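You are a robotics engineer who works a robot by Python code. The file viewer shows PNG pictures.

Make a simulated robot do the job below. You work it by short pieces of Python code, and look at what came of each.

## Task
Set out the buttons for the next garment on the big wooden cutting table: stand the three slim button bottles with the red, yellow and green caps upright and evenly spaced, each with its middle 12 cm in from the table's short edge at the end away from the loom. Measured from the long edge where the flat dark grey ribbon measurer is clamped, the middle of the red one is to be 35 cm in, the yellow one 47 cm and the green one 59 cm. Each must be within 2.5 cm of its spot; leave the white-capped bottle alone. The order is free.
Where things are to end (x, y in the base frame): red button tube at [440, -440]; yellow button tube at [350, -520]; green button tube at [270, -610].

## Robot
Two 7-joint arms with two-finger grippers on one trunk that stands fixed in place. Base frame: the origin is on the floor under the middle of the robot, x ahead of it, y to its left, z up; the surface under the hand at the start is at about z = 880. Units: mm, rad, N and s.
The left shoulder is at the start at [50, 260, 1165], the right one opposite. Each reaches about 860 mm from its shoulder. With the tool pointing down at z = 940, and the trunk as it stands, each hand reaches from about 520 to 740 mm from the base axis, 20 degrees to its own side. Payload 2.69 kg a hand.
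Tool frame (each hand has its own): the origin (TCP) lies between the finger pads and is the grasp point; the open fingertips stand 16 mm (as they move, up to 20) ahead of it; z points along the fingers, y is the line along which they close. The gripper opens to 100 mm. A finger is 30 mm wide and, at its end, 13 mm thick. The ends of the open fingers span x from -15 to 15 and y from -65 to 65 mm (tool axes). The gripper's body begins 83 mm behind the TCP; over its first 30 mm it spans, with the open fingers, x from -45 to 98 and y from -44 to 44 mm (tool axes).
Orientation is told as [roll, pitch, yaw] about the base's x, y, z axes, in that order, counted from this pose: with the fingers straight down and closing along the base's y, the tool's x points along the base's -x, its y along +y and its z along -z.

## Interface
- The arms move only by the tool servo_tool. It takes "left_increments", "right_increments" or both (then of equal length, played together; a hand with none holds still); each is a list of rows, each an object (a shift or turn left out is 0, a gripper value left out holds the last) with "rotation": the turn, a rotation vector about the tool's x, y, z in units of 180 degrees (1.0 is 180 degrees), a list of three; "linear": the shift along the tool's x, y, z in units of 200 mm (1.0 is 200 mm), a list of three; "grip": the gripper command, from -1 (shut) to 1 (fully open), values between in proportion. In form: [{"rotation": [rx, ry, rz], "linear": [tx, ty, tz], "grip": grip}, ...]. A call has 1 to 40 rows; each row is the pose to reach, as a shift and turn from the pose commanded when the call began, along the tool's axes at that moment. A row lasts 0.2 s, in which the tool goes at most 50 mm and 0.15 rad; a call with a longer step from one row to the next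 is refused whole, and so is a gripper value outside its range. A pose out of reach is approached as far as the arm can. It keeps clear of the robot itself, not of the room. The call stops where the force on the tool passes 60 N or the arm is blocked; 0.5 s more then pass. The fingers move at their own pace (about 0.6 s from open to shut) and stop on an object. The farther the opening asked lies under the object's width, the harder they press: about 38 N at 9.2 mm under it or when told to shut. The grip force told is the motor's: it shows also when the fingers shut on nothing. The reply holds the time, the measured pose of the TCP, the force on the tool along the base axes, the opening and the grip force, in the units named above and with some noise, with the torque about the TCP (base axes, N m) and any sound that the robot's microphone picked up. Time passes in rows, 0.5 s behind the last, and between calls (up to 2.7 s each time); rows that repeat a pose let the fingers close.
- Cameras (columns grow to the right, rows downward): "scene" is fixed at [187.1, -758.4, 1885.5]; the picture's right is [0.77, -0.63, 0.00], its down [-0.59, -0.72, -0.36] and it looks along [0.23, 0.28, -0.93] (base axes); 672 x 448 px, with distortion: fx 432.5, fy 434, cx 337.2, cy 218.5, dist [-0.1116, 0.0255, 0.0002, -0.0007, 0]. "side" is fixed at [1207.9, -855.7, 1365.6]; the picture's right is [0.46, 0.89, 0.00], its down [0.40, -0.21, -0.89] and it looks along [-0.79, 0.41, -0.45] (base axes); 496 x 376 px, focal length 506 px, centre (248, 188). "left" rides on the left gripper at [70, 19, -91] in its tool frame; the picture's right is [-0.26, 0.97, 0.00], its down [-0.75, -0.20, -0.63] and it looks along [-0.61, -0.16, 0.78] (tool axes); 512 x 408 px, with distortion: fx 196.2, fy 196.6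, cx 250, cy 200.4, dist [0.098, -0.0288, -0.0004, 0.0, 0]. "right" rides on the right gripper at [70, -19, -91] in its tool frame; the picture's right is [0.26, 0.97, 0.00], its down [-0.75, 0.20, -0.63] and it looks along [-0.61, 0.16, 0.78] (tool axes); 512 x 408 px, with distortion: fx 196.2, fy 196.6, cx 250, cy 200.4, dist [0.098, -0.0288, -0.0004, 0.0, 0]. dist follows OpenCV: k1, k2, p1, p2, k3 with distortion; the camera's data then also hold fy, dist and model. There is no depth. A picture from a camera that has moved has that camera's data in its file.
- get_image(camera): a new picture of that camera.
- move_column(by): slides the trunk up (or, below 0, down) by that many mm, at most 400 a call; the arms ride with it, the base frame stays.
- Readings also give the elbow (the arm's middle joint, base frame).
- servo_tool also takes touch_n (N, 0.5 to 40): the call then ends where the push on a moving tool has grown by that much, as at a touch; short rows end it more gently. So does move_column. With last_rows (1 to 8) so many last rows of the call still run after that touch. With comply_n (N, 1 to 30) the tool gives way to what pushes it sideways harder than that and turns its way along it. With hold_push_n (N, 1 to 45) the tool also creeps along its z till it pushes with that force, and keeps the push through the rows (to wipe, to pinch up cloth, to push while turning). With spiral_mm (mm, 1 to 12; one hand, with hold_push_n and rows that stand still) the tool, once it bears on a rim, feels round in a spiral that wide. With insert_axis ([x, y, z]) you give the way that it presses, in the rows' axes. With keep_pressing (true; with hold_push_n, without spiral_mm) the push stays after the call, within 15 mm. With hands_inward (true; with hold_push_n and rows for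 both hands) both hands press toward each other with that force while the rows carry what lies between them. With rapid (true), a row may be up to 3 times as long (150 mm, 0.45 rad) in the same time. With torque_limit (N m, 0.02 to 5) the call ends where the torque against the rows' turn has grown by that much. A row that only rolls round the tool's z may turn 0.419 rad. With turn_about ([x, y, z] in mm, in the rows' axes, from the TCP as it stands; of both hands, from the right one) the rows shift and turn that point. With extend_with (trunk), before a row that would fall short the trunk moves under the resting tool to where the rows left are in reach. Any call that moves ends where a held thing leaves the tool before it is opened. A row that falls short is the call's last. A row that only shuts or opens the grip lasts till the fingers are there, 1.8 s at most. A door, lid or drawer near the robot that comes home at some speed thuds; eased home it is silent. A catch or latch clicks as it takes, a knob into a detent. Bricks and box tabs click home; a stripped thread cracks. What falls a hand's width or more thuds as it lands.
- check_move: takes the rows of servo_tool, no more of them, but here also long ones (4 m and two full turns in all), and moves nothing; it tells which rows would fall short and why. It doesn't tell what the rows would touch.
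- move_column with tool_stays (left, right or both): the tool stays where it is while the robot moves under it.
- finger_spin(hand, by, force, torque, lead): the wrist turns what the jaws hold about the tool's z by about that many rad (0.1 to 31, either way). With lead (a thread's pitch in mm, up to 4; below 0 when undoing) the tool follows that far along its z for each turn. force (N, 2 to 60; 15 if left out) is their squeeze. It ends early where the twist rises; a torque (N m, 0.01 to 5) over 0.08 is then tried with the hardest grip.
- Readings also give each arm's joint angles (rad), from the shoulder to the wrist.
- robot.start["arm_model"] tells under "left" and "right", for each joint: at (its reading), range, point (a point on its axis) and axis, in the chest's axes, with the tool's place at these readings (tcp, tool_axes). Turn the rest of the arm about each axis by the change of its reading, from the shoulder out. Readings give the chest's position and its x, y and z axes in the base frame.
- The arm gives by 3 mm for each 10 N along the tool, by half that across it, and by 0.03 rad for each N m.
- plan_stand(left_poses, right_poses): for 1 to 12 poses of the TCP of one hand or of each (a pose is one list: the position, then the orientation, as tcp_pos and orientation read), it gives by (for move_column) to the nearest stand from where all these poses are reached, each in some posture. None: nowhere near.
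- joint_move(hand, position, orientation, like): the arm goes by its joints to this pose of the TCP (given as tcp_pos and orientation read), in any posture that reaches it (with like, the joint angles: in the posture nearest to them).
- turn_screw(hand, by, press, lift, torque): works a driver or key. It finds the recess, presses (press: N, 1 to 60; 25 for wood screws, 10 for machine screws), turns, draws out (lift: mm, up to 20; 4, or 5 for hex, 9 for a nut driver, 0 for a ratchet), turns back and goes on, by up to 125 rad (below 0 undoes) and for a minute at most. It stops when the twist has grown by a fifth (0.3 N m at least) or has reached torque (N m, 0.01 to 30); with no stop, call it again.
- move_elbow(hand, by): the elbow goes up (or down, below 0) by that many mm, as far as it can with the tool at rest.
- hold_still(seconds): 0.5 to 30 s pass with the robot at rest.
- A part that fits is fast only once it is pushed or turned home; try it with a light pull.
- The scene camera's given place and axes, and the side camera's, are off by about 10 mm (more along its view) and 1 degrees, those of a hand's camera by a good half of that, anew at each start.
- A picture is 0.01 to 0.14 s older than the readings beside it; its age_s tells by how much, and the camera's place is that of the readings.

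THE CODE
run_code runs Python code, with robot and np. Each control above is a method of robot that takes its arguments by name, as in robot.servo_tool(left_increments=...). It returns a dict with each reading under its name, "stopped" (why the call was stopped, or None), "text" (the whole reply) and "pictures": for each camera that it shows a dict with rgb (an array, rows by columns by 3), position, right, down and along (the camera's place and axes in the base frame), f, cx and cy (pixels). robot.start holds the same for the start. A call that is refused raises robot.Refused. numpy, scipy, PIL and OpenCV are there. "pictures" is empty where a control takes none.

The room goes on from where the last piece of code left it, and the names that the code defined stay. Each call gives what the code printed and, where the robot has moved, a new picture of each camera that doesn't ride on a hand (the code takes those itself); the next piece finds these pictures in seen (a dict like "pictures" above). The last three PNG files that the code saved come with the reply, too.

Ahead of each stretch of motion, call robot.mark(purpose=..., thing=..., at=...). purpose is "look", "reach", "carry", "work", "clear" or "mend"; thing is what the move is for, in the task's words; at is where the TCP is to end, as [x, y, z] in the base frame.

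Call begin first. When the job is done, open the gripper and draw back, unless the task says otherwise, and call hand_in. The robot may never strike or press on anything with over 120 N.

Request:
begin()

```text
The code runs in /workdir/runs/start0.
time_s: 0.0
left_tcp_pos: [436.9, -85.1, 1133.6]
left_orientation: [0.0, 0.0, 0.003]
left_ft_force: [0.2, 0.3, -0.4]
left_moment: [0.01, -0.02, 0.03]
left_gripper_width: 99.9
left_gripper_force: 0.2
left_joint angles: [1.937, -0.056, -1.499, 1.276, -1.232, 1.719, -1.77]
left_elbow: [357.8, 221.5, 1283.9]
right_tcp_pos: [329.1, -458.6, 1162.5]
right_orientation: [0.0, 0.0, 0.001]
right_ft_force: [0.8, -0.4, 0.1]
right_moment: [-0.02, 0.06, 0.01]
right_gripper_width: 100.0
right_gripper_force: 0.1
right_joint angles: [0.215, 1.861, 0.241, 1.953, -1.119, 1.869, -2.688]
right_elbow: [49.5, -571.4, 1266.2]
trunk travel left (down, up): [-223.0, 99.0]
chest position: [-0.9, -0.9, 1163.2]
chest axes: [[1.0, 0.0, 0.0], [0.0, 1.0, 0.0], [0.0, 0.0, 1.0]]
at 0 s; pictures: scene, side
```

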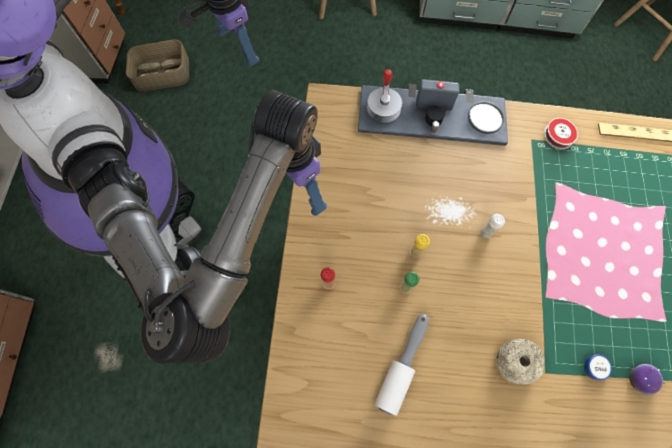

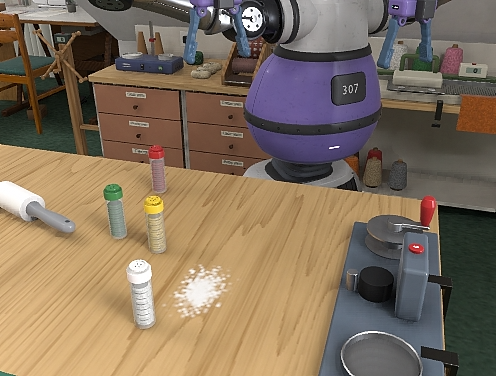

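```python
from PIL import Image
import cv2
P=robot.start['pictures']
for k,v in P.items():
    print(k,{a:b for a,b in v.items() if a!='rgb'})
print({k:v for k,v in robot.start.items() if k not in('pictures','text')})
def crop(p,box,s,name):
    im=Image.fromarray(np.asarray(p['rgb']).astype('uint8')).crop(box)
    im=im.resize((im.width*s,im.height*s),Image.BICUBIC); im.save(name)
crop(P['scene'],(300,190,520,310),6,'a.png')
crop(P['side'],(80,130,200,340),6,'b.png')
r=robot.get_image(camera='right')
print(r['text'])
crop(r['pictures']['right'],(0,0,512,408),2,'c.png')
```

```text
scene {'position': array([ 187.1, -758.4, 1885.5]), 'right': array([ 0.7733, -0.6341,  0.    ]), 'down': array([-0.5926, -0.7227, -0.3558]), 'along': array([ 0.2256,  0.2751, -0.9346]), 'f': 432.5, 'cx': 337.2, 'cy': 218.5, 'fy': 434.0, 'dist': array([-0.1116,  0.0255,  0.0002, -0.0007,  0.    ]), 'model': 'radial', 'age_s': 0.099}
right {'position': array([ 259.2, -476.3, 1253.8]), 'right': array([-2.565e-01,  9.665e-01,  7.000e-04]), 'down': array([0.7506, 0.1987, 0.6301]), 'along': array([ 0.6089,  0.1621, -0.7765]), 'f': 196.2, 'cx': 250.0, 'cy': 200.4, 'fy': 196.6, 'dist': array([ 0.098 , -0.0288, -0.0004,  0.    ,  0.    ]), 'model': 'radial', 'age_s': 0.032}
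left {'position': array([ 367.6,  -63.1, 1225.5]), 'right': array([0.2562, 0.9667, 0.0011]), 'down': array([ 0.7505, -0.1996,  0.63  ]), 'along': array([ 0.6092, -0.1606, -0.7767]), 'f': 196.2, 'cx': 250.0, 'cy': 200.4, 'fy': 196.6, 'dist': array([ 0.098 , -0.0288, -0.0004,  0.    ,  0.    ]), 'model': 'radial', 'age_s': 0.04}
side {'position': array([1207.9, -855.7, 1365.6]), 'right': array([0.4629, 0.8864, 0.    ]), 'down': array([ 0.4007, -0.2093, -0.892 ]), 'along': array([-0.7906,  0.4129, -0.4521]), 'f': 506.0, 'cx': 248.0, 'cy': 188.0, 'age_s': 0.06}
{'stopped': None, 'time_s': 0.0, 'left_tcp_pos': [436.9, -85.1, 1133.6], 'left_orientation': [0.0, 0.0, 0.003], 'left_ft_force': [0.2, 0.3, -0.4], 'left_moment': [0.01, -0.02, 0.03], 'left_gripper_width': 99.9, 'left_gripper_force': 0.2, 'left_joint angles': [1.937, -0.056, -1.499, 1.276, -1.232, 1.719, -1.77], 'left_elbow': [357.8, 221.5, 1283.9], 'right_tcp_pos': [329.1, -458.6, 1162.5], 'right_orientation': [0.0, 0.0, 0.001], 'right_ft_force': [0.8, -0.4, 0.1], 'right_moment': [-0.02, 0.06, 0.01], 'right_gripper_width': 100.0, 'right_gripper_force': 0.1, 'right_joint angles': [0.215, 1.861, 0.241, 1.953, -1.119, 1.869, -2.688], 'right_elbow': [49.5, -571.4, 1266.2], 'trunk travel left (down, up)': [-223.0, 99.0], 'chest position': [-0.9, -0.9, 1163.2], 'chest axes': [[1.0, 0.0, 0.0], [0.0, 1.0, 0.0], [0.0, 0.0, 1.0]], 'arm_model': {'left': {'at': [1.93749, -0.0562, -1.49959, 1.27601, -1.23203, 1.71932, -1.76924], 'range': [[-1.15192, 2.96706], [-0.40143, 2.56563], [-2.56563, 2.56563], [0.03491, 2.51327], [-2.86234, 2.86234], [-2.00713, 2.00713], [-3.00197, 3.00197]], 'point': [[50.0, 191.4, 0.0], [50.0, 260.0, 0.0], [142.3, 254.4, 35.4], [356.0, 221.5, 119.0], [394.4, 127.0, 140.8], [437.1, -83.9, 173.1], [437.2, -83.9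, 118.1]], 'axis': [[0.0, -1.0, 0.0], [-0.3585, 0.0, 0.9335], [-0.9321, 0.0562, -0.3579], [0.3539, -0.0711, -0.9326], [-0.1963, 0.9692, -0.1484], [0.9801, 0.1986, 0.0005], [-0.0005, 0.0004, 1.0]], 'slides': [False, False, False, False, False, False, False], 'tcp': [437.3, -84.0, -31.9], 'tool_axes': [[-1.0, -0.0015, -0.0005], [-0.0015, 1.0, -0.0004], [0.0005, -0.0004, -1.0]]}, 'right': {'at': [0.21398, 1.86, 0.24016, 1.95233, -1.11806, 1.8696, -2.68693], 'range': [[-1.15192, 2.96706], [-0.40143, 2.56563], [-2.56563, 2.56563], [0.03491, 2.51327], [-2.86234, 2.86234], [-2.00713, 2.00713], [-3.00197, 3.00197]], 'point': [[50.0, -191.4, 0.0], [50.0, -260.0, 0.0], [44.0, -354.9, 27.6], [48.0, -574.9, 100.5], [141.5, -549.2, 139.0], [328.4, -457.9, 203.1], [328.4, -457.9, 148.1]], 'axis': [[0.0, -1.0, 0.0], [-0.9772, 0.0, -0.2123], [-0.0605, -0.9585, 0.2786], [-0.4301, 0.277, 0.8593], [0.8585, 0.4199, 0.2944], [-0.4392, 0.8984, -0.0003], [0.0001, -0.0003, -1.0]], 'slides': [False, False, False, False, False, False, False], 'tcp': [328.4, -457.9, -1.9], 'tool_axes': [[-1.0, -0.0001, -0.0001], [-0.0001, 1.0, -0.0003], [0.0001, -0.0003, -1.0]]}}}
taken
at 0 s; pictures: a.png, b.png, c.png
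```

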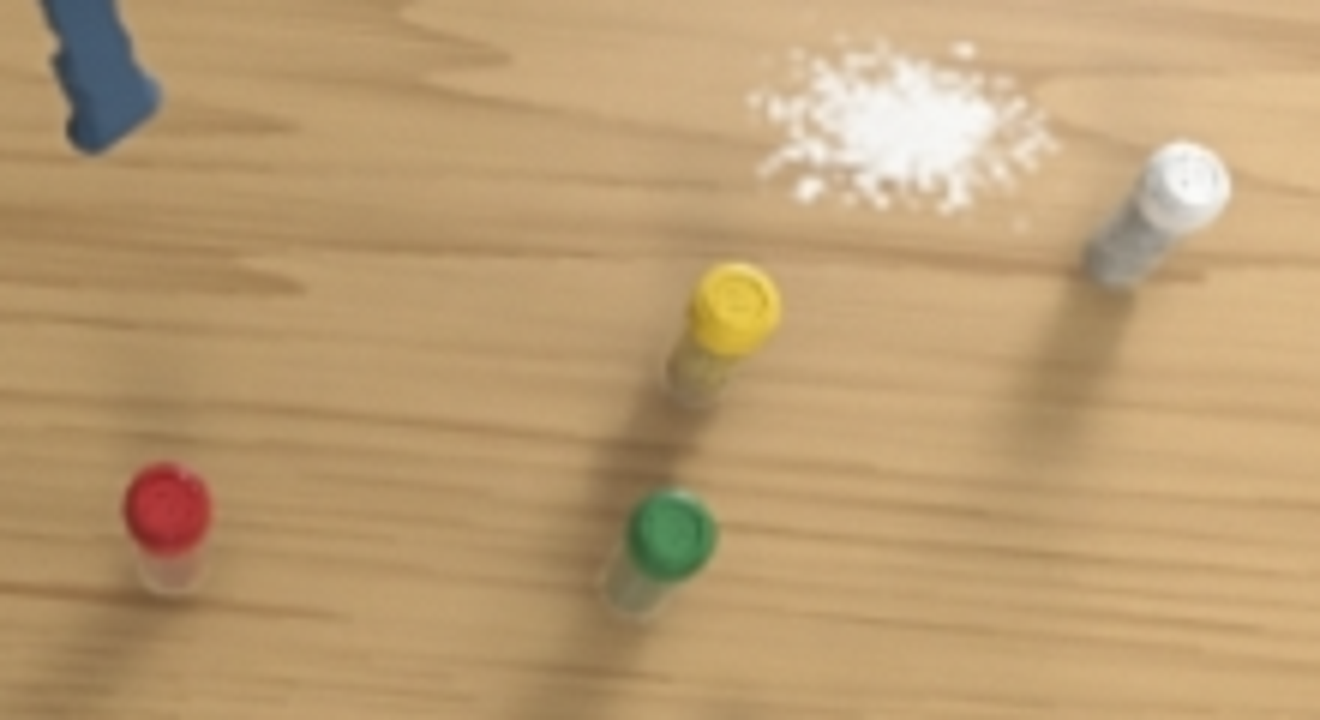

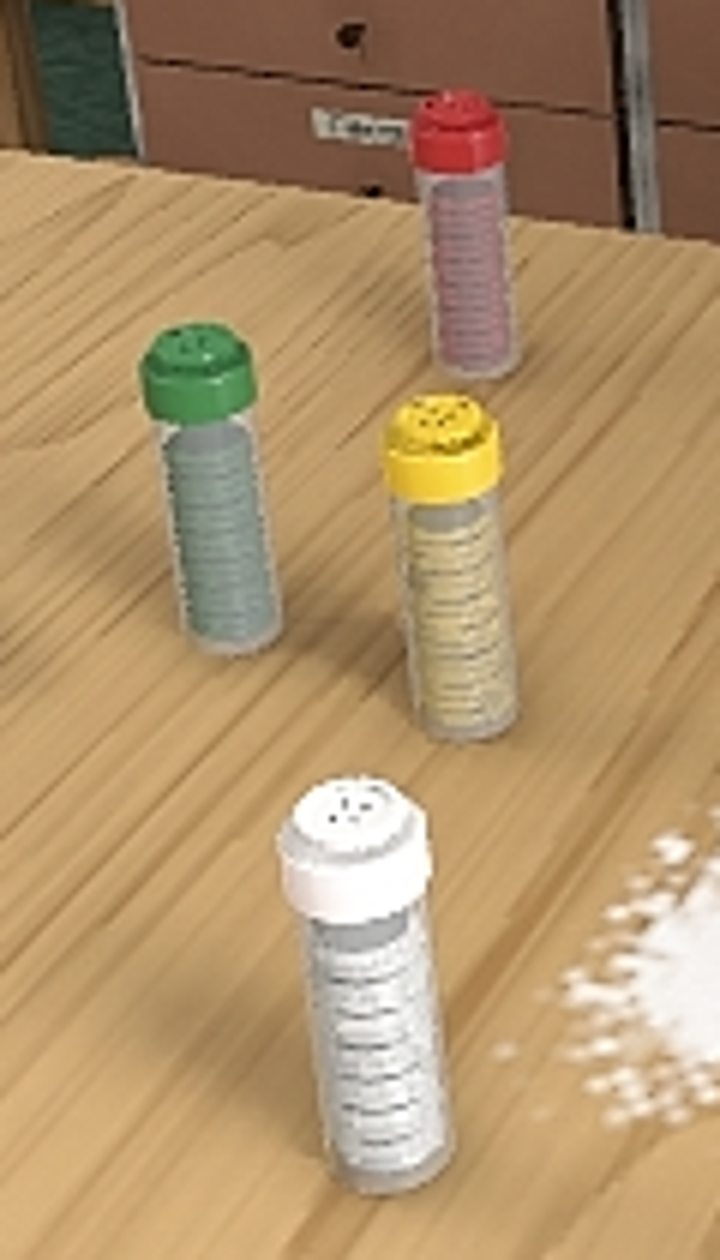

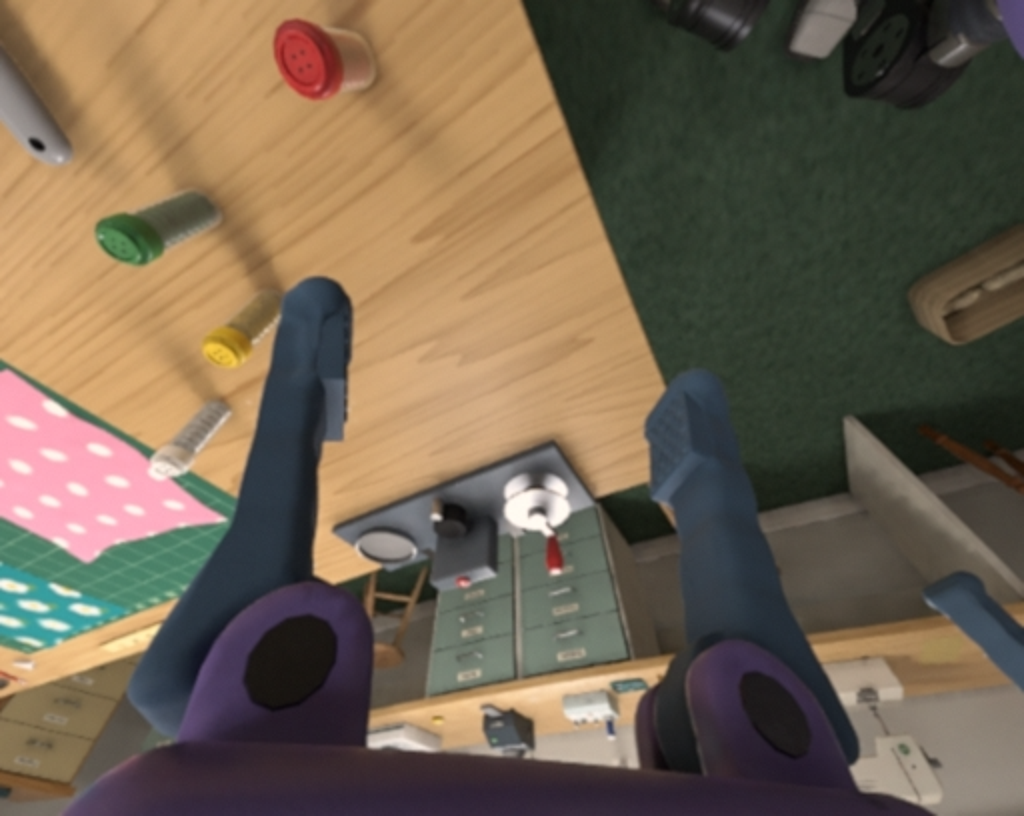

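```python
def KD(p):
    K=np.array([[p['f'],0,p['cx']],[0,p.get('fy',p['f']),p['cy']],[0,0,1.]])
    return K,np.array(p.get('dist',np.zeros(5)),float)
def RM(p): return np.array([p['right'],p['down'],p['along']],float)
def ray(p,uv):
    K,D=KD(p)
    x=cv2.undistortPointsIter(np.array([[uv]],float),K,D,None,None,(3,100,1e-9))[0,0]
    d=RM(p).T@np.array([x[0],x[1],1]); return np.array(p['position'],float),d/np.linalg.norm(d)
def proj(p,X):
    K,D=KD(p); Xc=(np.atleast_2d(X)-p['position'])@RM(p).T
    return cv2.projectPoints(Xc.astype(float),np.zeros(3),np.zeros(3),K,D)[0][:,0]
def onz(p,uv,z):
    o,d=ray(p,uv); return o+d*(z-o[2])/d[2]
def tri(rs):
    A=0;b=0
    for o,d in rs:
        M=np.eye(3)-np.outer(d,d);A=A+M;b=b+M@o
    X=np.linalg.solve(A,b)
    return X,[round(float(np.linalg.norm(np.cross(X-o,d))),1) for o,d in rs]
np.set_printoptions(precision=1,suppress=True)
R0=r['pictures']['right']
cs=lambda u,v:(300+u/6-.5,190+v/6-.5)
cd=lambda u,v:(80+u/6-.5,130+v/6-.5)
cr=lambda u,v:(u/2-.5,v/2-.5)
obs={'red':(cs(167,503),cd(457,105),cr(300,58)),'yellow':(cs(737,300),cd(441,413),cr(222,352)),'green':(cs(674,527),cd(196,341),cr(120,240)),'white':(cs(1186,180),cd(353,806),cr(163,467)),
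'redb':(cs(172,565),cd(478,360),cr(350,60)),'yellowb':(cs(700,378),cd(468,715),cr(268,308)),'greenb':(cs(637,588),cd(233,630),cr(200,212)),'whiteb':(cs(1117,262),cd(390,1155),cr(217,411))}
for k,(a,b,c) in obs.items():
    rs=[ray(P['scene'],a),ray(P['side'],b),ray(R0,c)]
    print(k,tri(rs),tri(rs[:2]),tri(rs[1:]),tri(rs[::2]))
for uv in [(309,83),(258,447),(671,118)]: print(onz(P['scene'],uv,880))
crop(P['scene'],(0,0,672,448),2,'a.png')
crop(P['side'],(0,0,496,376),3,'b.png')
crop(P['left'],(0,0,512,408),2,'c.png')
```

```text
red (array([ 295.5, -578.9,  982.7]), [14.2, 7.0, 12.7]) (array([ 307.3, -583.4,  989.5]), [6.2, 6.2]) (array([ 283. , -579.1,  977. ]), [3.3, 3.3]) (array([ 296.5, -575.2,  983.3]), [12.9, 12.9])
yellow (array([ 503.1, -653.2,  977.9]), [16.7, 7.7, 15.6]) (array([ 514.4, -656.6,  990.9]), [5.8, 5.8]) (array([ 486.1, -651.3,  973.6]), [3.3, 3.3]) (array([ 515.2, -654.1,  957.2]), [14.0, 14.0])
green (array([ 427.3, -700.3,  977.4]), [17.2, 7.2, 16.1]) (array([ 440.5, -703.1,  989.6]), [5.4, 5.4]) (array([ 411.2, -699.5,  972.6]), [3.9, 3.9]) (array([ 433.2, -700.7,  963.9]), [15.6, 15.6])
white (array([ 668.4, -729. ,  977.7]), [16.7, 6.8, 16.2]) (array([ 677.9, -729.8,  992. ]), [5.0, 5.0]) (array([ 649.7, -726.8,  971.2]), [1.7, 1.7]) (array([ 684.8, -732.5,  958.4]), [14.1, 14.1])
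redb (array([ 295.2, -579.9,  888.2]), [13.4, 6.5, 12.0]) (array([ 306.4, -584.2,  895.3]), [5.7, 5.7]) (array([ 283.2, -580.2,  881.5]), [2.9, 2.9]) (array([ 295.8, -576.5,  891.5]), [12.2, 12.2])
yellowb (array([ 506.1, -655.9,  886. ]), [13.8, 5.4, 12.2]) (array([ 515.6, -658.5,  896.9]), [4.8, 4.8]) (array([ 494.2, -655.5,  881.3]), [1.9, 1.9]) (array([ 514.8, -656.3,  868.9]), [11.7, 11.7])
greenb (array([ 429.4, -701.5,  884.6]), [13.9, 6.3, 12.7]) (array([ 440. , -704.5,  895.5]), [4.6, 4.6]) (array([ 417.4, -701.5,  879.6]), [3.5, 3.5]) (array([ 434.7, -701.7,  871.1]), [12.3, 12.3])
whiteb (array([ 671.2, -729.9,  883.8]), [16.2, 6.8, 15.1]) (array([ 680.4, -732. ,  899.6]), [4.4, 4.4]) (array([ 656.2, -728.6,  876.9]), [2.4, 2.4]) (array([ 689.9, -733.8,  859. ]), [12.8, 12.8])
[629.6 -91.8 880. ]
[ -30.  -757.2  880. ]
[1395.  -843.7  880. ]
at 0 s; pictures: a.png, b.png, c.png
```

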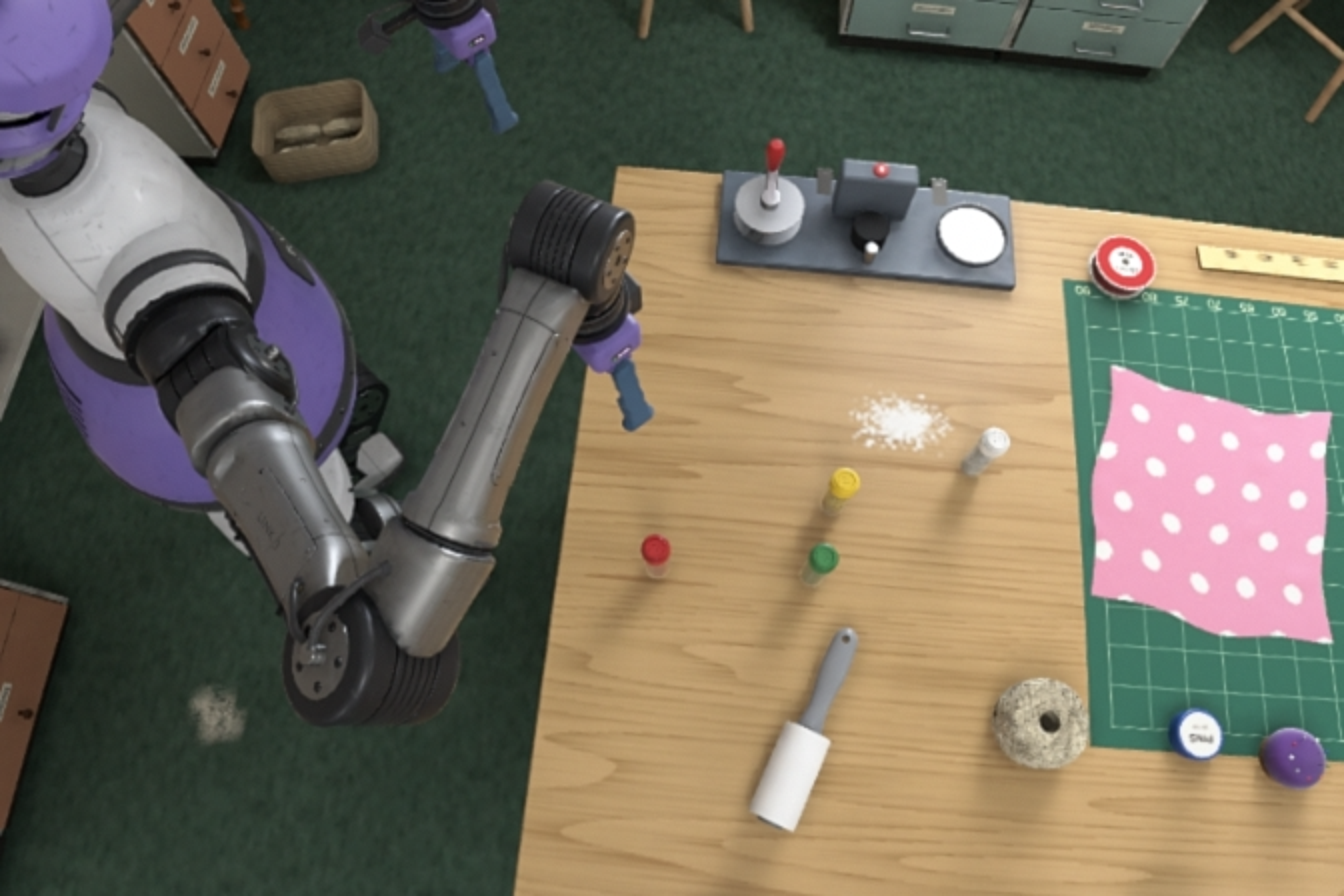

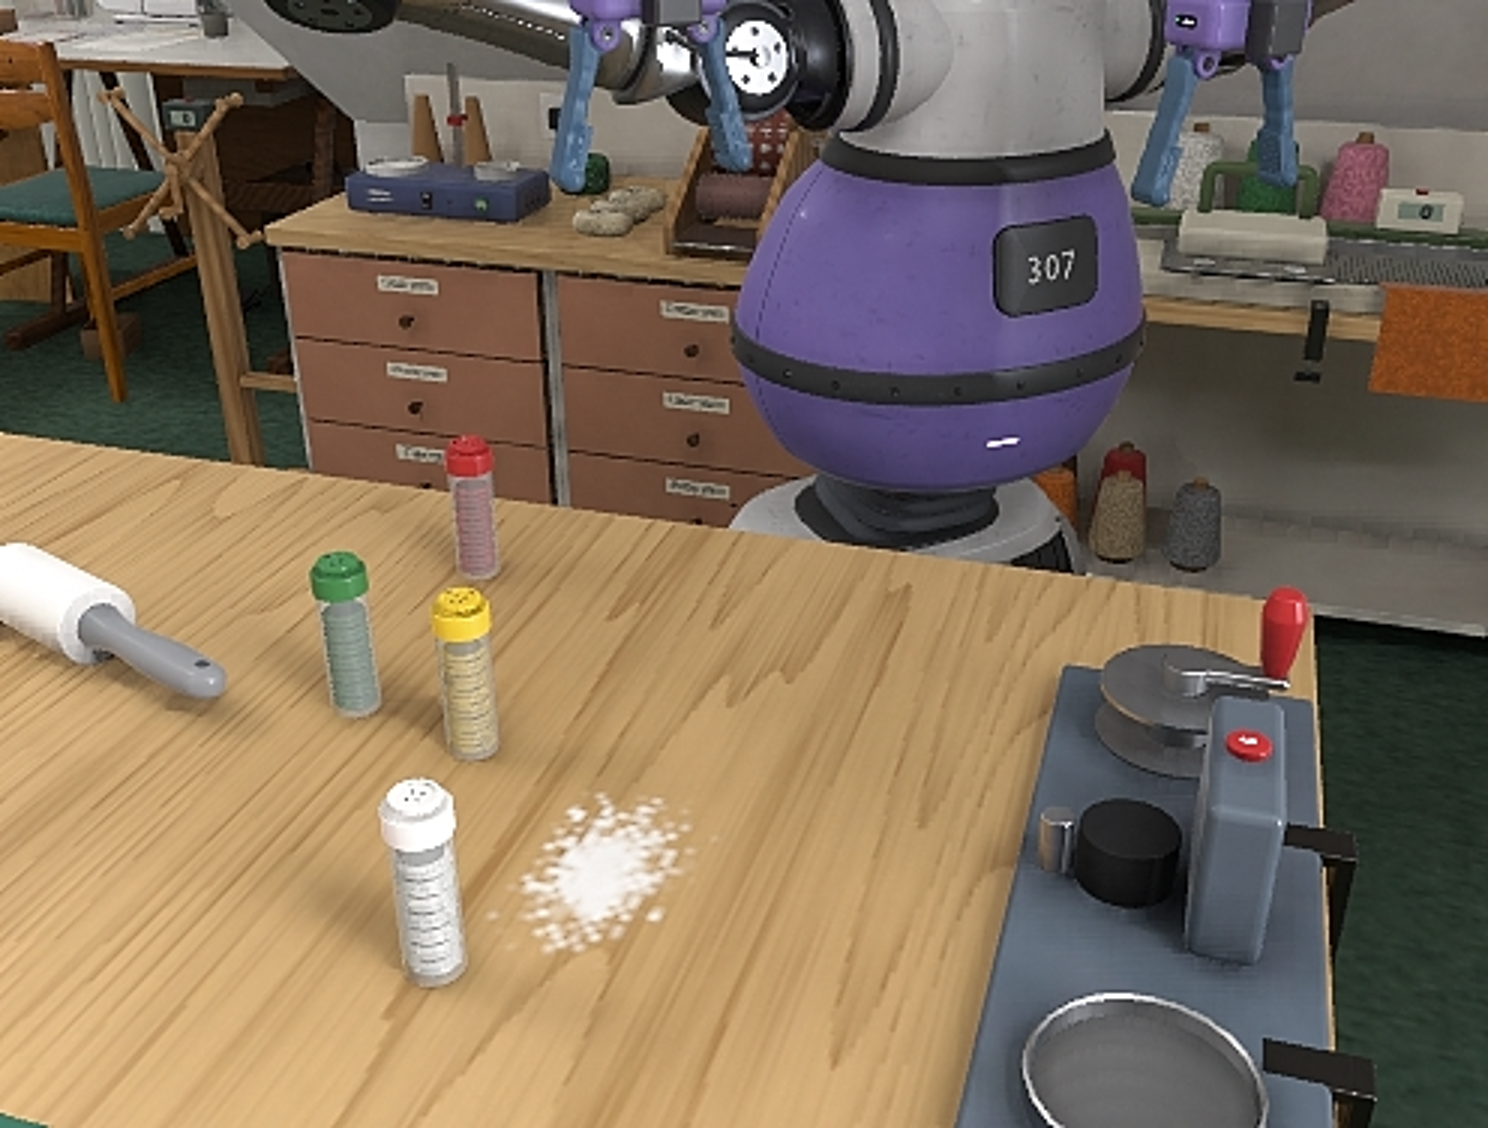

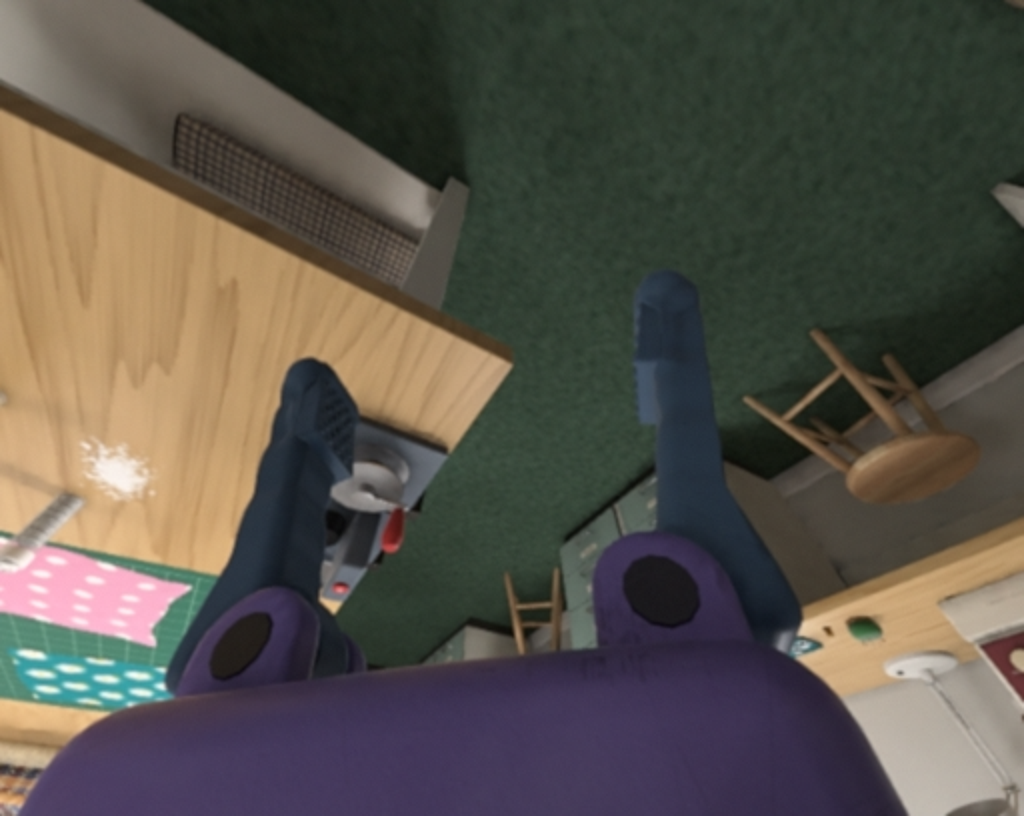

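```python
from scipy.optimize import least_squares
from scipy.spatial.transform import Rotation as Ro
S2=lambda u,v:(u/2-.5,v/2-.5)
S3=lambda u,v:(u/3-.5,v/3-.5)
RT0=np.diag([-1.,1,-1])
def Rtool(o): return Ro.from_euler('xyz',o).as_matrix()@RT0
views={'scene':('scene',P['scene']),'side':('side',P['side']),'r0':('right',R0),'l0':('left',P['left'])}
O=[]
for k,(a,b,c) in obs.items():
    s=1.0 if k.endswith('b') else .5
    O+= [(k,'scene',a,s),(k,'side',b,s),(k,'r0',c,s*1.3)]
O+=[('corner','scene',S2(618,166),.6),('corner','side',S3(1314,603),1.5),('corner','l0',S2(512,365),.7),
('btn','scene',S2(881,170),.6),('btn','side',S3(1249,743),.6),('btn','r0',S2(463,582),.7),('btn','l0',S2(341,589),.7),
('hole','scene',S2(846,637),.6),('hole','side',S3(202,663),.6),('hole','r0',S2(37,144),.6),
('plate1','scene',S2(717,262),1),('plate1','side',S3(1064,666),1),('plate1','r0',S2(554,443),1),
('plate2','scene',S2(724,170),1),('plate2','l0',S2(448,455),1),
('plate3','scene',S2(1016,286),1),('plate3','r0',S2(332,530),1),
('chalk','scene',S2(900,421),1.5),('chalk','side',S3(603,872),2),('chalk','l0',S2(117,470),1.5),
('whiteb','l0',S2(70,503),1.5),
('fr-','side',S3(570,189),1.5),('fr+','side',S3(735,168),1.5),('fl-','side',S3(1150,202),1.5),('fl+','side',S3(1281,184),1.5),('fr-','scene',S2(640,421),1.5),('fl-','scene',S2(507,126),1.5)]
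known={'fr-':([329.1,-458.6-57,1147.5],2),'fr+':([329.1,-458.6+57,1147.5],2),'fl-':([436.9,-85.1-57,1118.6],2),'fl+':([436.9,-85.1+57,1118.6],2)}
def corr(p,c):
    q=dict(p); M=RM(p); q['position']=np.array(p['position'])+M.T@c[:3]
    M2=Ro.from_rotvec(c[3:]).as_matrix()@M
    q['right'],q['down'],q['along']=M2; return q
cams=['scene','side','right','left']
def BA(O,verbose=True):
    names=sorted({o[0] for o in O})
    X0=[np.array(known[n][0]) if n in known else tri([ray(views[v][1],uv) for k,v,uv,s in O if k==n])[0] for n in names]
    def un(x): return {c:x[6*i:6*i+6] for i,c in enumerate(cams)},dict(zip(names,x[26:].reshape(-1,3))),x[24],x[25]
    def res(x):
        C,X,zt,h=un(x); R=[]
        V={v:corr(p,C[c]) for v,(c,p) in views.items()}
        for k,v,uv,s in O: R+=list((proj(V[v],X[k])[0]-uv)/s)
        for c in cams:
            f=1 if c in('scene','side') else .55
            R+=list(C[c][:3]/(np.array([7,7,12])*f))+list(C[c][3:]/(.012*f))
        for n in names:
            if n in known: R+=list((X[n]-known[n][0])/known[n][1])
            if n+'b' in X: R+=list((X[n]-X[n+'b']-[0,0,h])/.3)+[(X[n+'b'][2]-zt)/.3]
            if n in('corner','chalk'): R.append((X[n][2]-zt)/1)
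        R.append((zt-880)/4)
        return np.array(R)
    s=least_squares(res,np.r_[np.zeros(24),880,95,np.ravel(X0)],x_scale='jac',loss='soft_l1',f_scale=2)
    C,X,zt,h=un(s.x)
    sd=np.sqrt(np.diag(np.linalg.inv(s.jac.T@s.jac)))
    if verbose:
        print('cost',s.cost,'zt',zt,'h',h)
        for c in cams: print(c,C[c][:3],np.degrees(C[c][3:]))
        for n,d in zip(names,sd[26:].reshape(-1,3)): print(n,X[n],d)
        for i,o in enumerate(O):
            e=s.fun[2*i:2*i+2]
            if abs(e).max()>2: print('  res',o[0],o[1],e*o[3])
    return C,X,zt,h
C,X,zt,h=BA(O)
sd_=corr(P['side'],C['side'])
for n,w,wb in [('red',96,88),('yellow',119,108),('green',116,104),('white',152,135)]:
    dep=(X[n]-sd_['position'])@sd_['along'];dep2=((X[n]+X[n+'b'])/2-sd_['position'])@sd_['along']; print(n,w/6*dep/506,wb/6*dep2/506)
```

```text
cost 24.099884053220105 zt 879.250311752824 h 95.23426059276633
scene [-4.2  6.4  7.5] [ 0.9  0.6 -0.1]
side [-0.7  0.4  2.9] [ 0.2 -0.2 -0.1]
right [-2.   5.6 -3.8] [-0.1  0.   0.2]
left [ 2.   1.1 -6.9] [ 0.2 -0.1 -0.1]
btn [ 805.6 -388.4  982. ] [3.1 2.5 2.1]
chalk [ 630.5 -632.4  878.9] [3.8 3.4 2.4]
corner [ 596.2 -107.7  879.7] [2.8 2.9 2.4]
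fl+ [ 437.   -28.  1118.5] [1.9 1.9 1.8]
fl- [ 436.4 -142.5 1118.6] [1.8 1.8 1.7]
fr+ [ 329.2 -401.5 1147.2] [1.9 1.8 1.7]
fr- [ 329.1 -515.4 1146.8] [1.8 1.7 1.7]
green [ 418.8 -702.   974.4] [2.5 2.7 2. ]
greenb [ 418.8 -702.   879.2] [2.5 2.7 2.3]
hole [ 391.8 -781.1  915. ] [2.7 3.1 2.4]
plate1 [ 597.4 -317.8  892.2] [2.8 2.6 2.9]
plate2 [ 697.6 -215.6  893.9] [4.3 3.1 4.6]
plate3 [ 885.3 -594.9  883.9] [7.4 3.6 6.4]
red [ 286.9 -581.2  974.6] [2.4 2.3 2. ]
redb [ 286.8 -581.2  879.3] [2.4 2.3 2.3]
white [ 657.8 -729.1  974.5] [3.1 2.9 2. ]
whiteb [ 657.9 -729.2  879.2] [3.1 3.  2.3]
yellow [ 494.2 -654.5  974.5] [2.5 2.5 2. ]
yellowb [ 494.3 -654.7  879.3] [2.5 2.5 2.3]
  res yellowb r0 [ 2.4 -2.9]
red 32.07944295002111 30.03557270445811
yellow 32.17245260694548 29.968797188939977
green 32.882835129610555 30.2225998894975
white 33.09937049391354 30.359645849354006
at 0 s; pictures: none, as the robot has not moved
```

```python
sc=corr(P['scene'],C['scene']); rc=corr(R0,C['right']); lc=corr(P['left'],C['left'])
def cross(v):
    lo,hi=v[:3].mean(),v[-3:].mean(); t=(lo+hi)/2
    i=np.argmax((v-t)*np.sign(hi-lo)>0); return i-1+(t-v[i-1])/(v[i]-v[i-1])
im=np.asarray(sc['rgb'])[...,0].astype(float)
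E1=[]
for v in list(range(88,98,3))+list(range(200,445,8)):
    u0=int(np.interp(v,[83,200,447],[309,290,257])); E1.append(onz(sc,(u0-7+cross(im[v,u0-7:u0+8]),v),zt))
E2=[]
for u in list(range(314,356,5))+list(range(515,668,8)):
    v0=int(np.interp(u,[309,510,671],[83,100,118])); E2.append(onz(sc,(u,v0-6+cross(im[v0-6:v0+7,u])),zt))
def line(E):
    E=np.array(E)[:,:2];m=E.mean(0);u,s,vt=np.linalg.svd(E-m);return m,vt[0],s[1]/len(E)**.5
m1,d1,e1=line(E1);m2,d2,e2=line(E2)
d1*=-np.sign(d1[1]);d2*=-np.sign(d2[1])
t=np.linalg.solve(np.c_[d1,-d2],m2-m1);cor=m1+t[0]*d1
print(cor,np.degrees(np.arctan2(d1[1],d1[0])),np.degrees(np.arctan2(d2[1],d2[0])),e1,e2)
for n,a in [('red',350),('yellow',470),('green',590)]: print(n,cor+a*d1+120*d2)
for yaw in [-2.36,-1.57,-1.2,-.8,-.4,0,.4,.8]:
    poses=[[x,y,z,0,0,yaw] for x,y in [(287,-581),(494,-654),(419,-702),(437,-438),(352,-523),(268,-608)] for z in (945,1060)]
    try: print(yaw,robot.plan_stand(right_poses=poses)['text'])
    except Exception as e: print(yaw,e)
```

```text
[ 595.7 -105.9] -134.87253193679845 -45.06387499049661 0.21853041651925753 0.40408691274928293
red [ 433.5 -438.9]
yellow [ 348.8 -524. ]
green [ 264.2 -609. ]
-2.36 by: 0.0
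-1.57 by: 0.0
-1.2 by: 0.0
-0.8 by: 0.0
-0.4 by: 0.0
0 by: 0.0
0.4 by: 0.0
0.8 by: 0.0
at 0 s; pictures: scene, side
```

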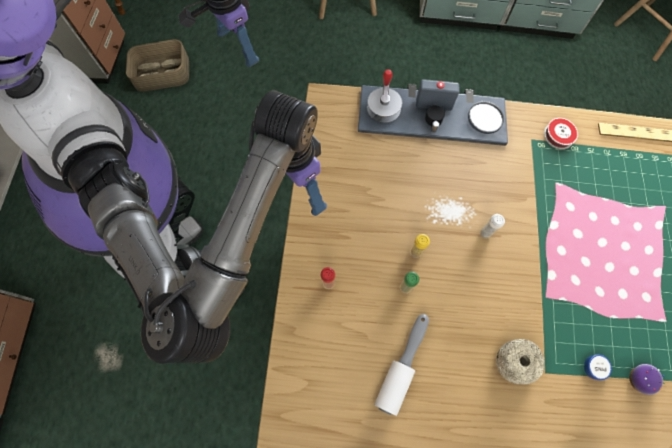

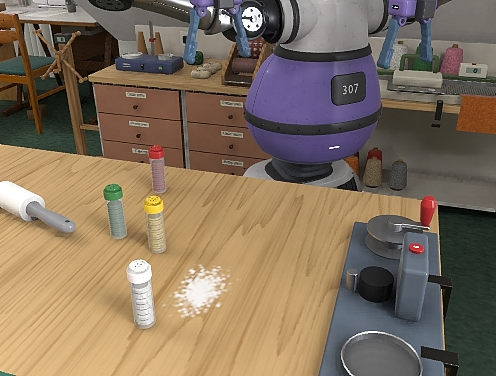

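```python
goal={'red':np.array([436,-439.]),'yellow':np.array([350,-523.]),'green':np.array([266,-609.])}
cmd={'p':np.array(robot.start['right_tcp_pos']),'yaw':0.001,'w':100.}
def mkrows(pts,yaws,ws):
    R=Rtool([0,0,cmd['yaw']]); rows=[]
    for p,y,w in zip(pts,yaws,ws):
        rows.append({'linear':(R.T@(np.array(p)-cmd['p'])/200).tolist(),'rotation':(Ro.from_matrix(R.T@Rtool([0,0,y])).as_rotvec()/np.pi).tolist(),'grip':float(np.clip(w/50-1,-1,1))})
    return rows
route=[]
for n in goal:
    a=X[n][:2];b=goal[n]
    route+=[[*a,1025],[*a,938],[*a,975],[*b,975],[*b,938],[*b,1025]]
for yaw in (0,-.3,-.6,.3):
    print(yaw,robot.check_move(right_increments=mkrows(route,[yaw]*18,[70]*18))['text'])
```

```text
0 right hand would fall short: row 1, 2, 3, 7, 8, 9, 10, 13, 14, 15, 16, 17, 18 (row 1: joint 7 at its end (1 is at the shoulder); short by 30.0 mm and 0.0 rad; another posture of the arm reaches the last pose; with extend_with the robot looks for a place from which the rows are in reach)
-0.3 right hand would fall short: row 7, 8, 9, 13, 14, 15, 16 (row 7: joint 7 at its end (1 is at the shoulder); short by 19.0 mm and 0.0 rad; another posture of the arm reaches the last pose; with extend_with the robot looks for a place from which the rows are in reach)
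-0.6 every row is in reach
0.3 right hand would fall short: row 1, 2, 3, 4, 7, 8, 9, 10, 11, 12, 13, 14, 15, 16, 17, 18 (row 1: joint 7 at its end (1 is at the shoulder); short by 91.0 mm and 0.14 rad; another posture of the arm reaches the last pose; with extend_with the robot looks for a place from which the rows are in reach)
at 0 s; pictures: scene, side
```

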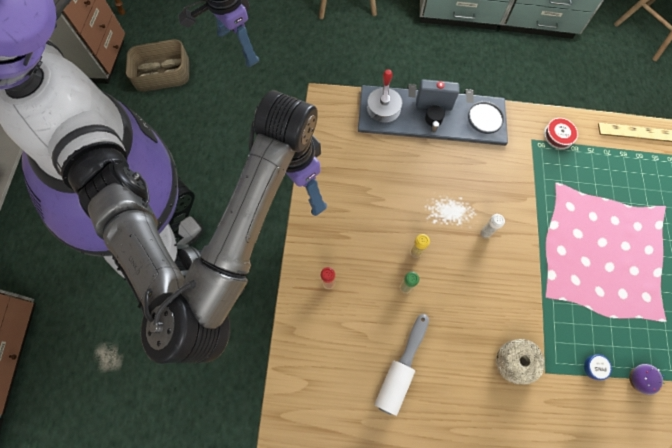

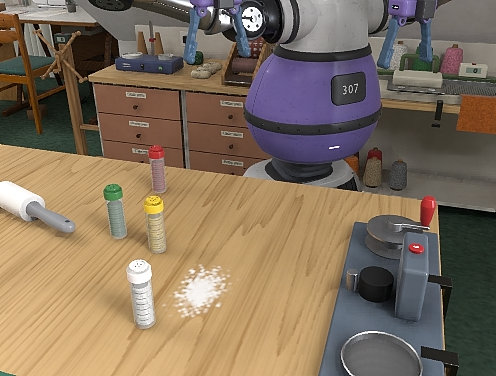

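```python
YAW=-0.7
def path(way,rad=35):
    W=[cmd['p']]+[np.array(w,float) for w in way]; D=[W[0]]
    for i in range(1,len(W)-1):
        a,b,c=W[i-1:i+2]; la,lc_=np.linalg.norm(b-a),np.linalg.norm(c-b)
        ra=min(rad,la*.5);rb=min(rad,lc_*.5)
        p0=b+(a-b)/la*ra;p1=b+(c-b)/lc_*rb
        D+=[(1-t)**2*p0+2*t*(1-t)*b+t*t*p1 for t in np.linspace(0,1,15)]
    D.append(W[-1]); return np.array(D)
def go(way,yaw=None,w=None,step=32,rad=35,wspan=(0,1),**kw):
    D=path(way,rad); s=np.r_[0,np.cumsum(np.linalg.norm(np.diff(D,axis=0),axis=1))]
    yaw=cmd['yaw'] if yaw is None else yaw; w=cmd['w'] if w is None else w
    n=int(max(2,np.ceil(1.5*s[-1]/step),np.ceil(1.5*abs(yaw-cmd['yaw'])/.13)))
    t=np.arange(1,n+1)/n; u=3*t*t-2*t**3
    pts=np.array([np.interp(u*s[-1],s,D[:,k]) for k in range(3)]).T
    ws=[w if tt>=wspan[0] else cmd['w'] for tt in t]
    rows=mkrows(pts,cmd['yaw']+u*(yaw-cmd['yaw']),ws)
    r=robot.servo_tool(right_increments=rows,**kw)
    cmd.update(p=pts[-1] if not r['stopped'] else np.array(r['right_tcp_pos']),yaw=yaw,w=w); show(r); return r
def grip(w):
    r=robot.servo_tool(right_increments=[{'grip':w/50-1}]); cmd['w']=w; show(r); return r
def show(r): print({k:v for k,v in r.items() if k not in('pictures','text') and not k.startswith('left') and 'axes' not in k})
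def handpic(name,marks=(),box=(0,0,512,408),s=2):
    p=robot.get_image(camera='right')['pictures']['right']; q=corr(p,C['right'])
    im=Image.fromarray(np.asarray(p['rgb']).astype('uint8')).crop(box); im=np.array(im.resize((im.width*s,im.height*s),Image.BICUBIC))
    for m in marks:
        uv=(proj(q,m)[0]+.5-box[:2])*s; cv2.drawMarker(im,tuple(int(round(x)) for x in uv),(0,255,255),cv2.MARKER_CROSS,12,1)
    Image.fromarray(im).save(name); return p
a=X['red'][:2]
robot.mark(purpose='reach',thing='red button bottle',at=[float(a[0]),float(a[1]),938])
r=go([[*a,1015]],yaw=YAW,w=64,step=40)
R1=handpic('a.png',[X[k] for k in('red','yellow','green','white','yellowb','greenb','whiteb','hole')],s=3)
```

```text
{'stopped': None, 'time_s': 2.2, 'right_tcp_pos': [285.0, -581.9, 1016.0], 'right_orientation': [0.003, -0.003, -0.698], 'right_ft_force': [-0.3, 0.4, 0.2], 'right_moment': [-0.02, -0.02, 0.0], 'right_gripper_width': 64.1, 'right_gripper_force': 0.1, 'right_joint angles': [0.705, 2.049, -0.855, 1.934, -1.262, 1.361, -2.452], 'right_elbow': [-31.0, -559.3, 1282.8], "right joints allow a turn about the tool's z of": [5.934, -0.524], 'trunk travel left (down, up)': [-223.0, 99.0], 'chest position': [-1.1, 0.4, 1166.4]}
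at 2 s; pictures: scene, side, a.png
```

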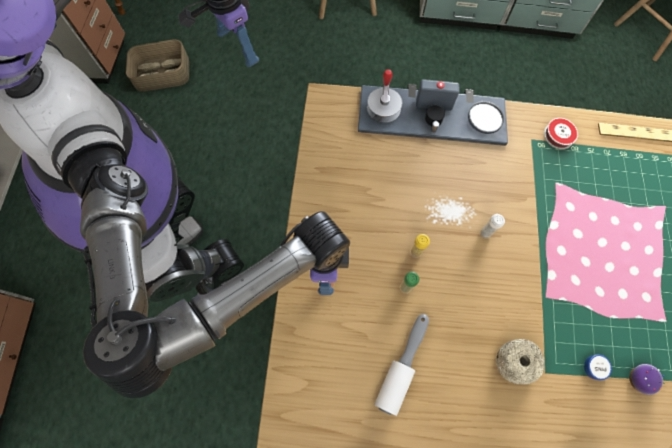

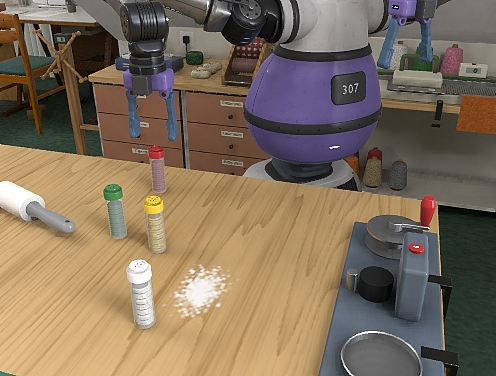

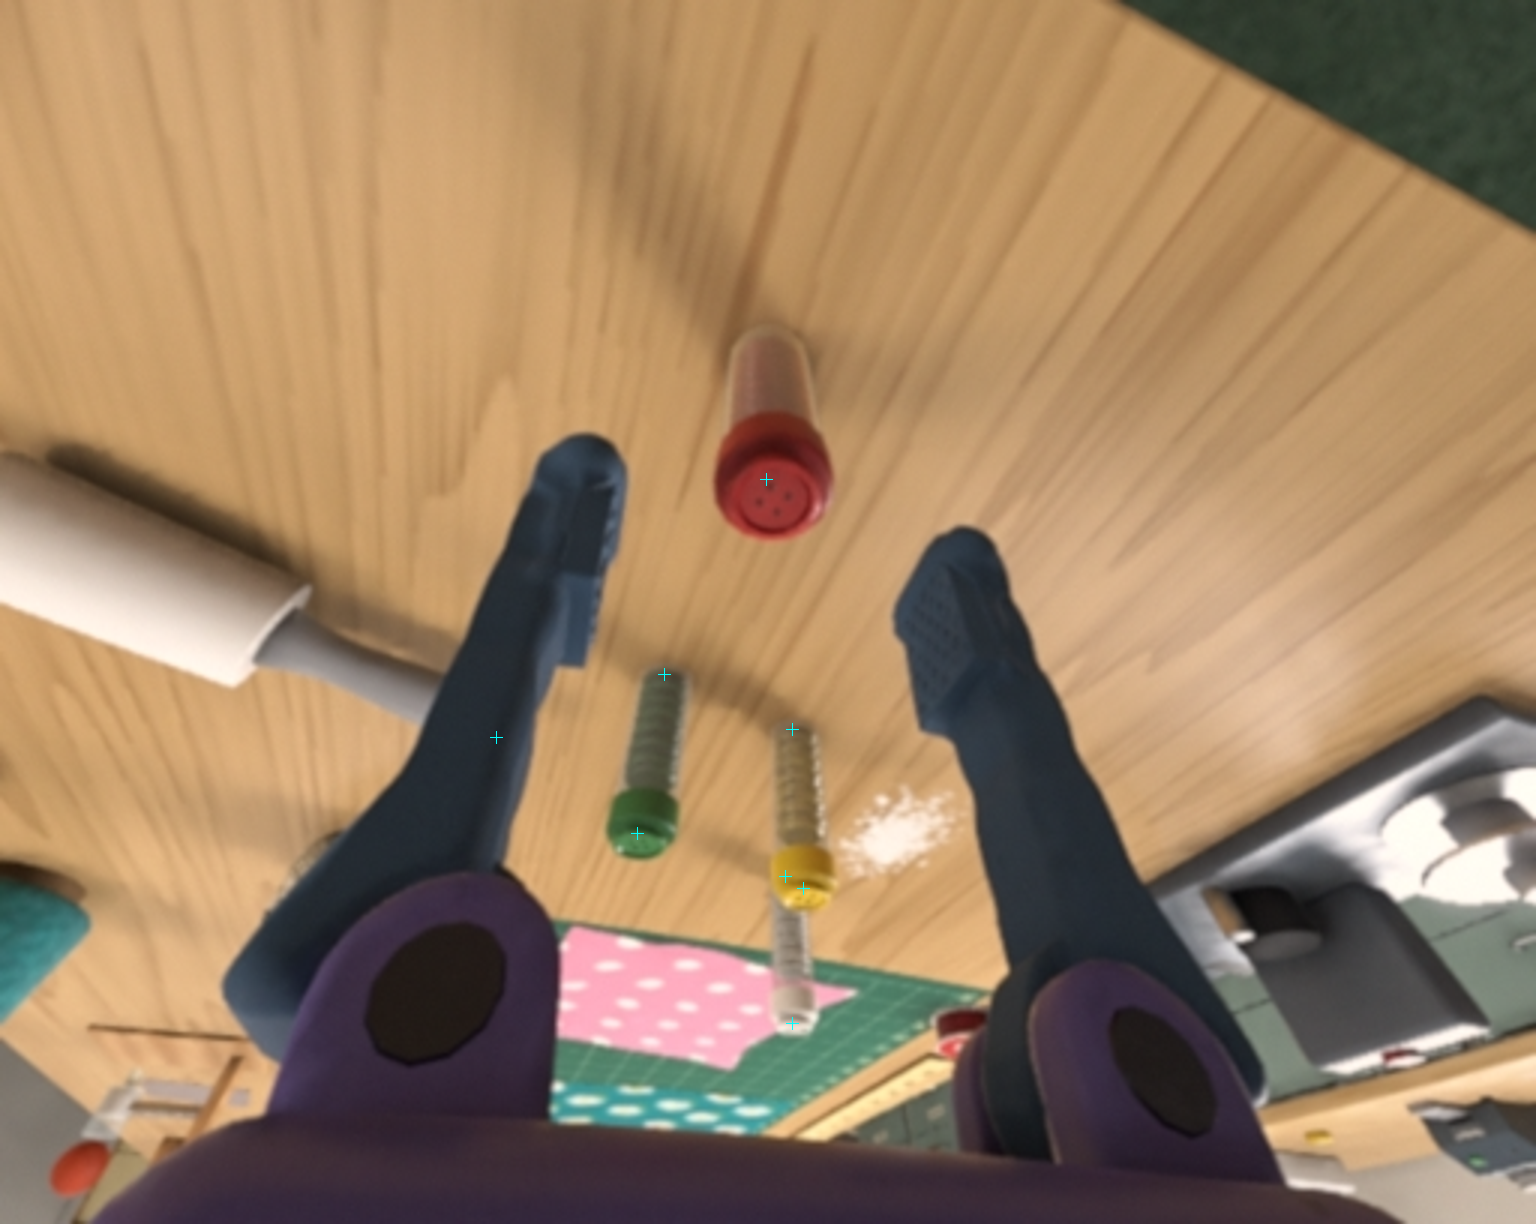

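```python
views['r1']=('right',R1)
O=[o for o in O if not(o[0]=='yellowb' and o[1]=='r0')]
O+=[('red','r1',S3(773,499),.5),('redb','r1',S3(770,362),1.2),('green','r1',S3(641,843),.7),('yellow','r1',S3(805,897),.7),('white','r1',S3(795,1027),.8),('greenb','r1',S3(665,683),1.2),('yellowb','r1',S3(795,737),1.2),('chalk','r1',S3(897,833),1.5),('btn','r1',S3(1402,1057),1.5)]
C,X,zt,h=BA(O)
crop(seen['side'],(110,90,200,200),10,'a.png')
crop(seen['scene'],(295,250,365,310),10,'b.png')
Rt=Rtool(r['right_orientation']);tp=np.array(r['right_tcp_pos'])
for sg in(-1,1):
    f=tp+Rt@[0,sg*38.5,18]
    print((proj(corr(P['side'],C['side']),f)[0]+.5-[110,90])*10,(proj(corr(P['scene'],C['scene']),f)[0]+.5-[295,250])*10,(proj(corr(R1,C['right']),f)[0]+.5)*3,(proj(corr(R1,C['right']),tp+Rt@[0,sg*32,0])[0]+.5)*3)
```

```text
cost 27.100665715416834 zt 880.474360696865 h 95.48502311521935
scene [-3.   6.9  8.6] [0.9 0.6 0. ]
side [ 0.  -0.4  2.4] [ 0.2 -0.1 -0.1]
right [-4.1  2.2 -1.8] [0.3 0.2 0.6]
left [ 0.9  1.8 -5.9] [ 0.2 -0.  -0.1]
btn [ 806.  -389.3  982.9] [2.8 2.4 1.9]
chalk [ 631.1 -632.7  880. ] [3.4 2.9 2.1]
corner [ 596.5 -109.5  880.8] [2.6 2.6 2.1]
fl+ [ 436.8  -28.2 1118.5] [1.9 1.9 1.8]
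fl- [ 436.4 -143.  1118.5] [1.7 1.8 1.7]
fr+ [ 329.1 -401.7 1147.3] [1.9 1.8 1.7]
fr- [ 329.5 -516.  1147. ] [1.7 1.6 1.7]
green [ 420.5 -703.1  975.8] [2.  2.2 1.8]
greenb [ 420.6 -703.2  880.4] [2.  2.2 2. ]
hole [ 394.  -782.   916.6] [2.  2.5 2.2]
plate1 [ 598.  -319.8  893. ] [2.5 2.4 2.6]
plate2 [ 698.  -216.9  894.7] [4.1 3.  4.5]
plate3 [ 884.1 -595.7  888.5] [7.1 3.4 6.1]
red [ 288.8 -583.1  976.2] [1.3 1.6 1.8]
redb [ 288.7 -583.1  880.6] [1.3 1.7 2. ]
white [ 659.1 -729.8  975.9] [2.8 2.5 1.8]
whiteb [ 659.2 -729.9  880.5] [2.8 2.5 2. ]
yellow [ 495.1 -655.7  975.9] [2.1 2.1 1.8]
yellowb [ 495.2 -655.8  880.5] [2.1 2.1 2. ]
  res green r0 [-0.7  1.6]
  res greenb r0 [ 1.3 -2.8]
[266.8 453.3] [305.4 407.4] [599.  489.5] [614.3 544.3]
[631.6 482. ] [314.1  41.8] [933.3 569.1] [924.1 613.7]
at 2 s; pictures: a.png, b.png
```

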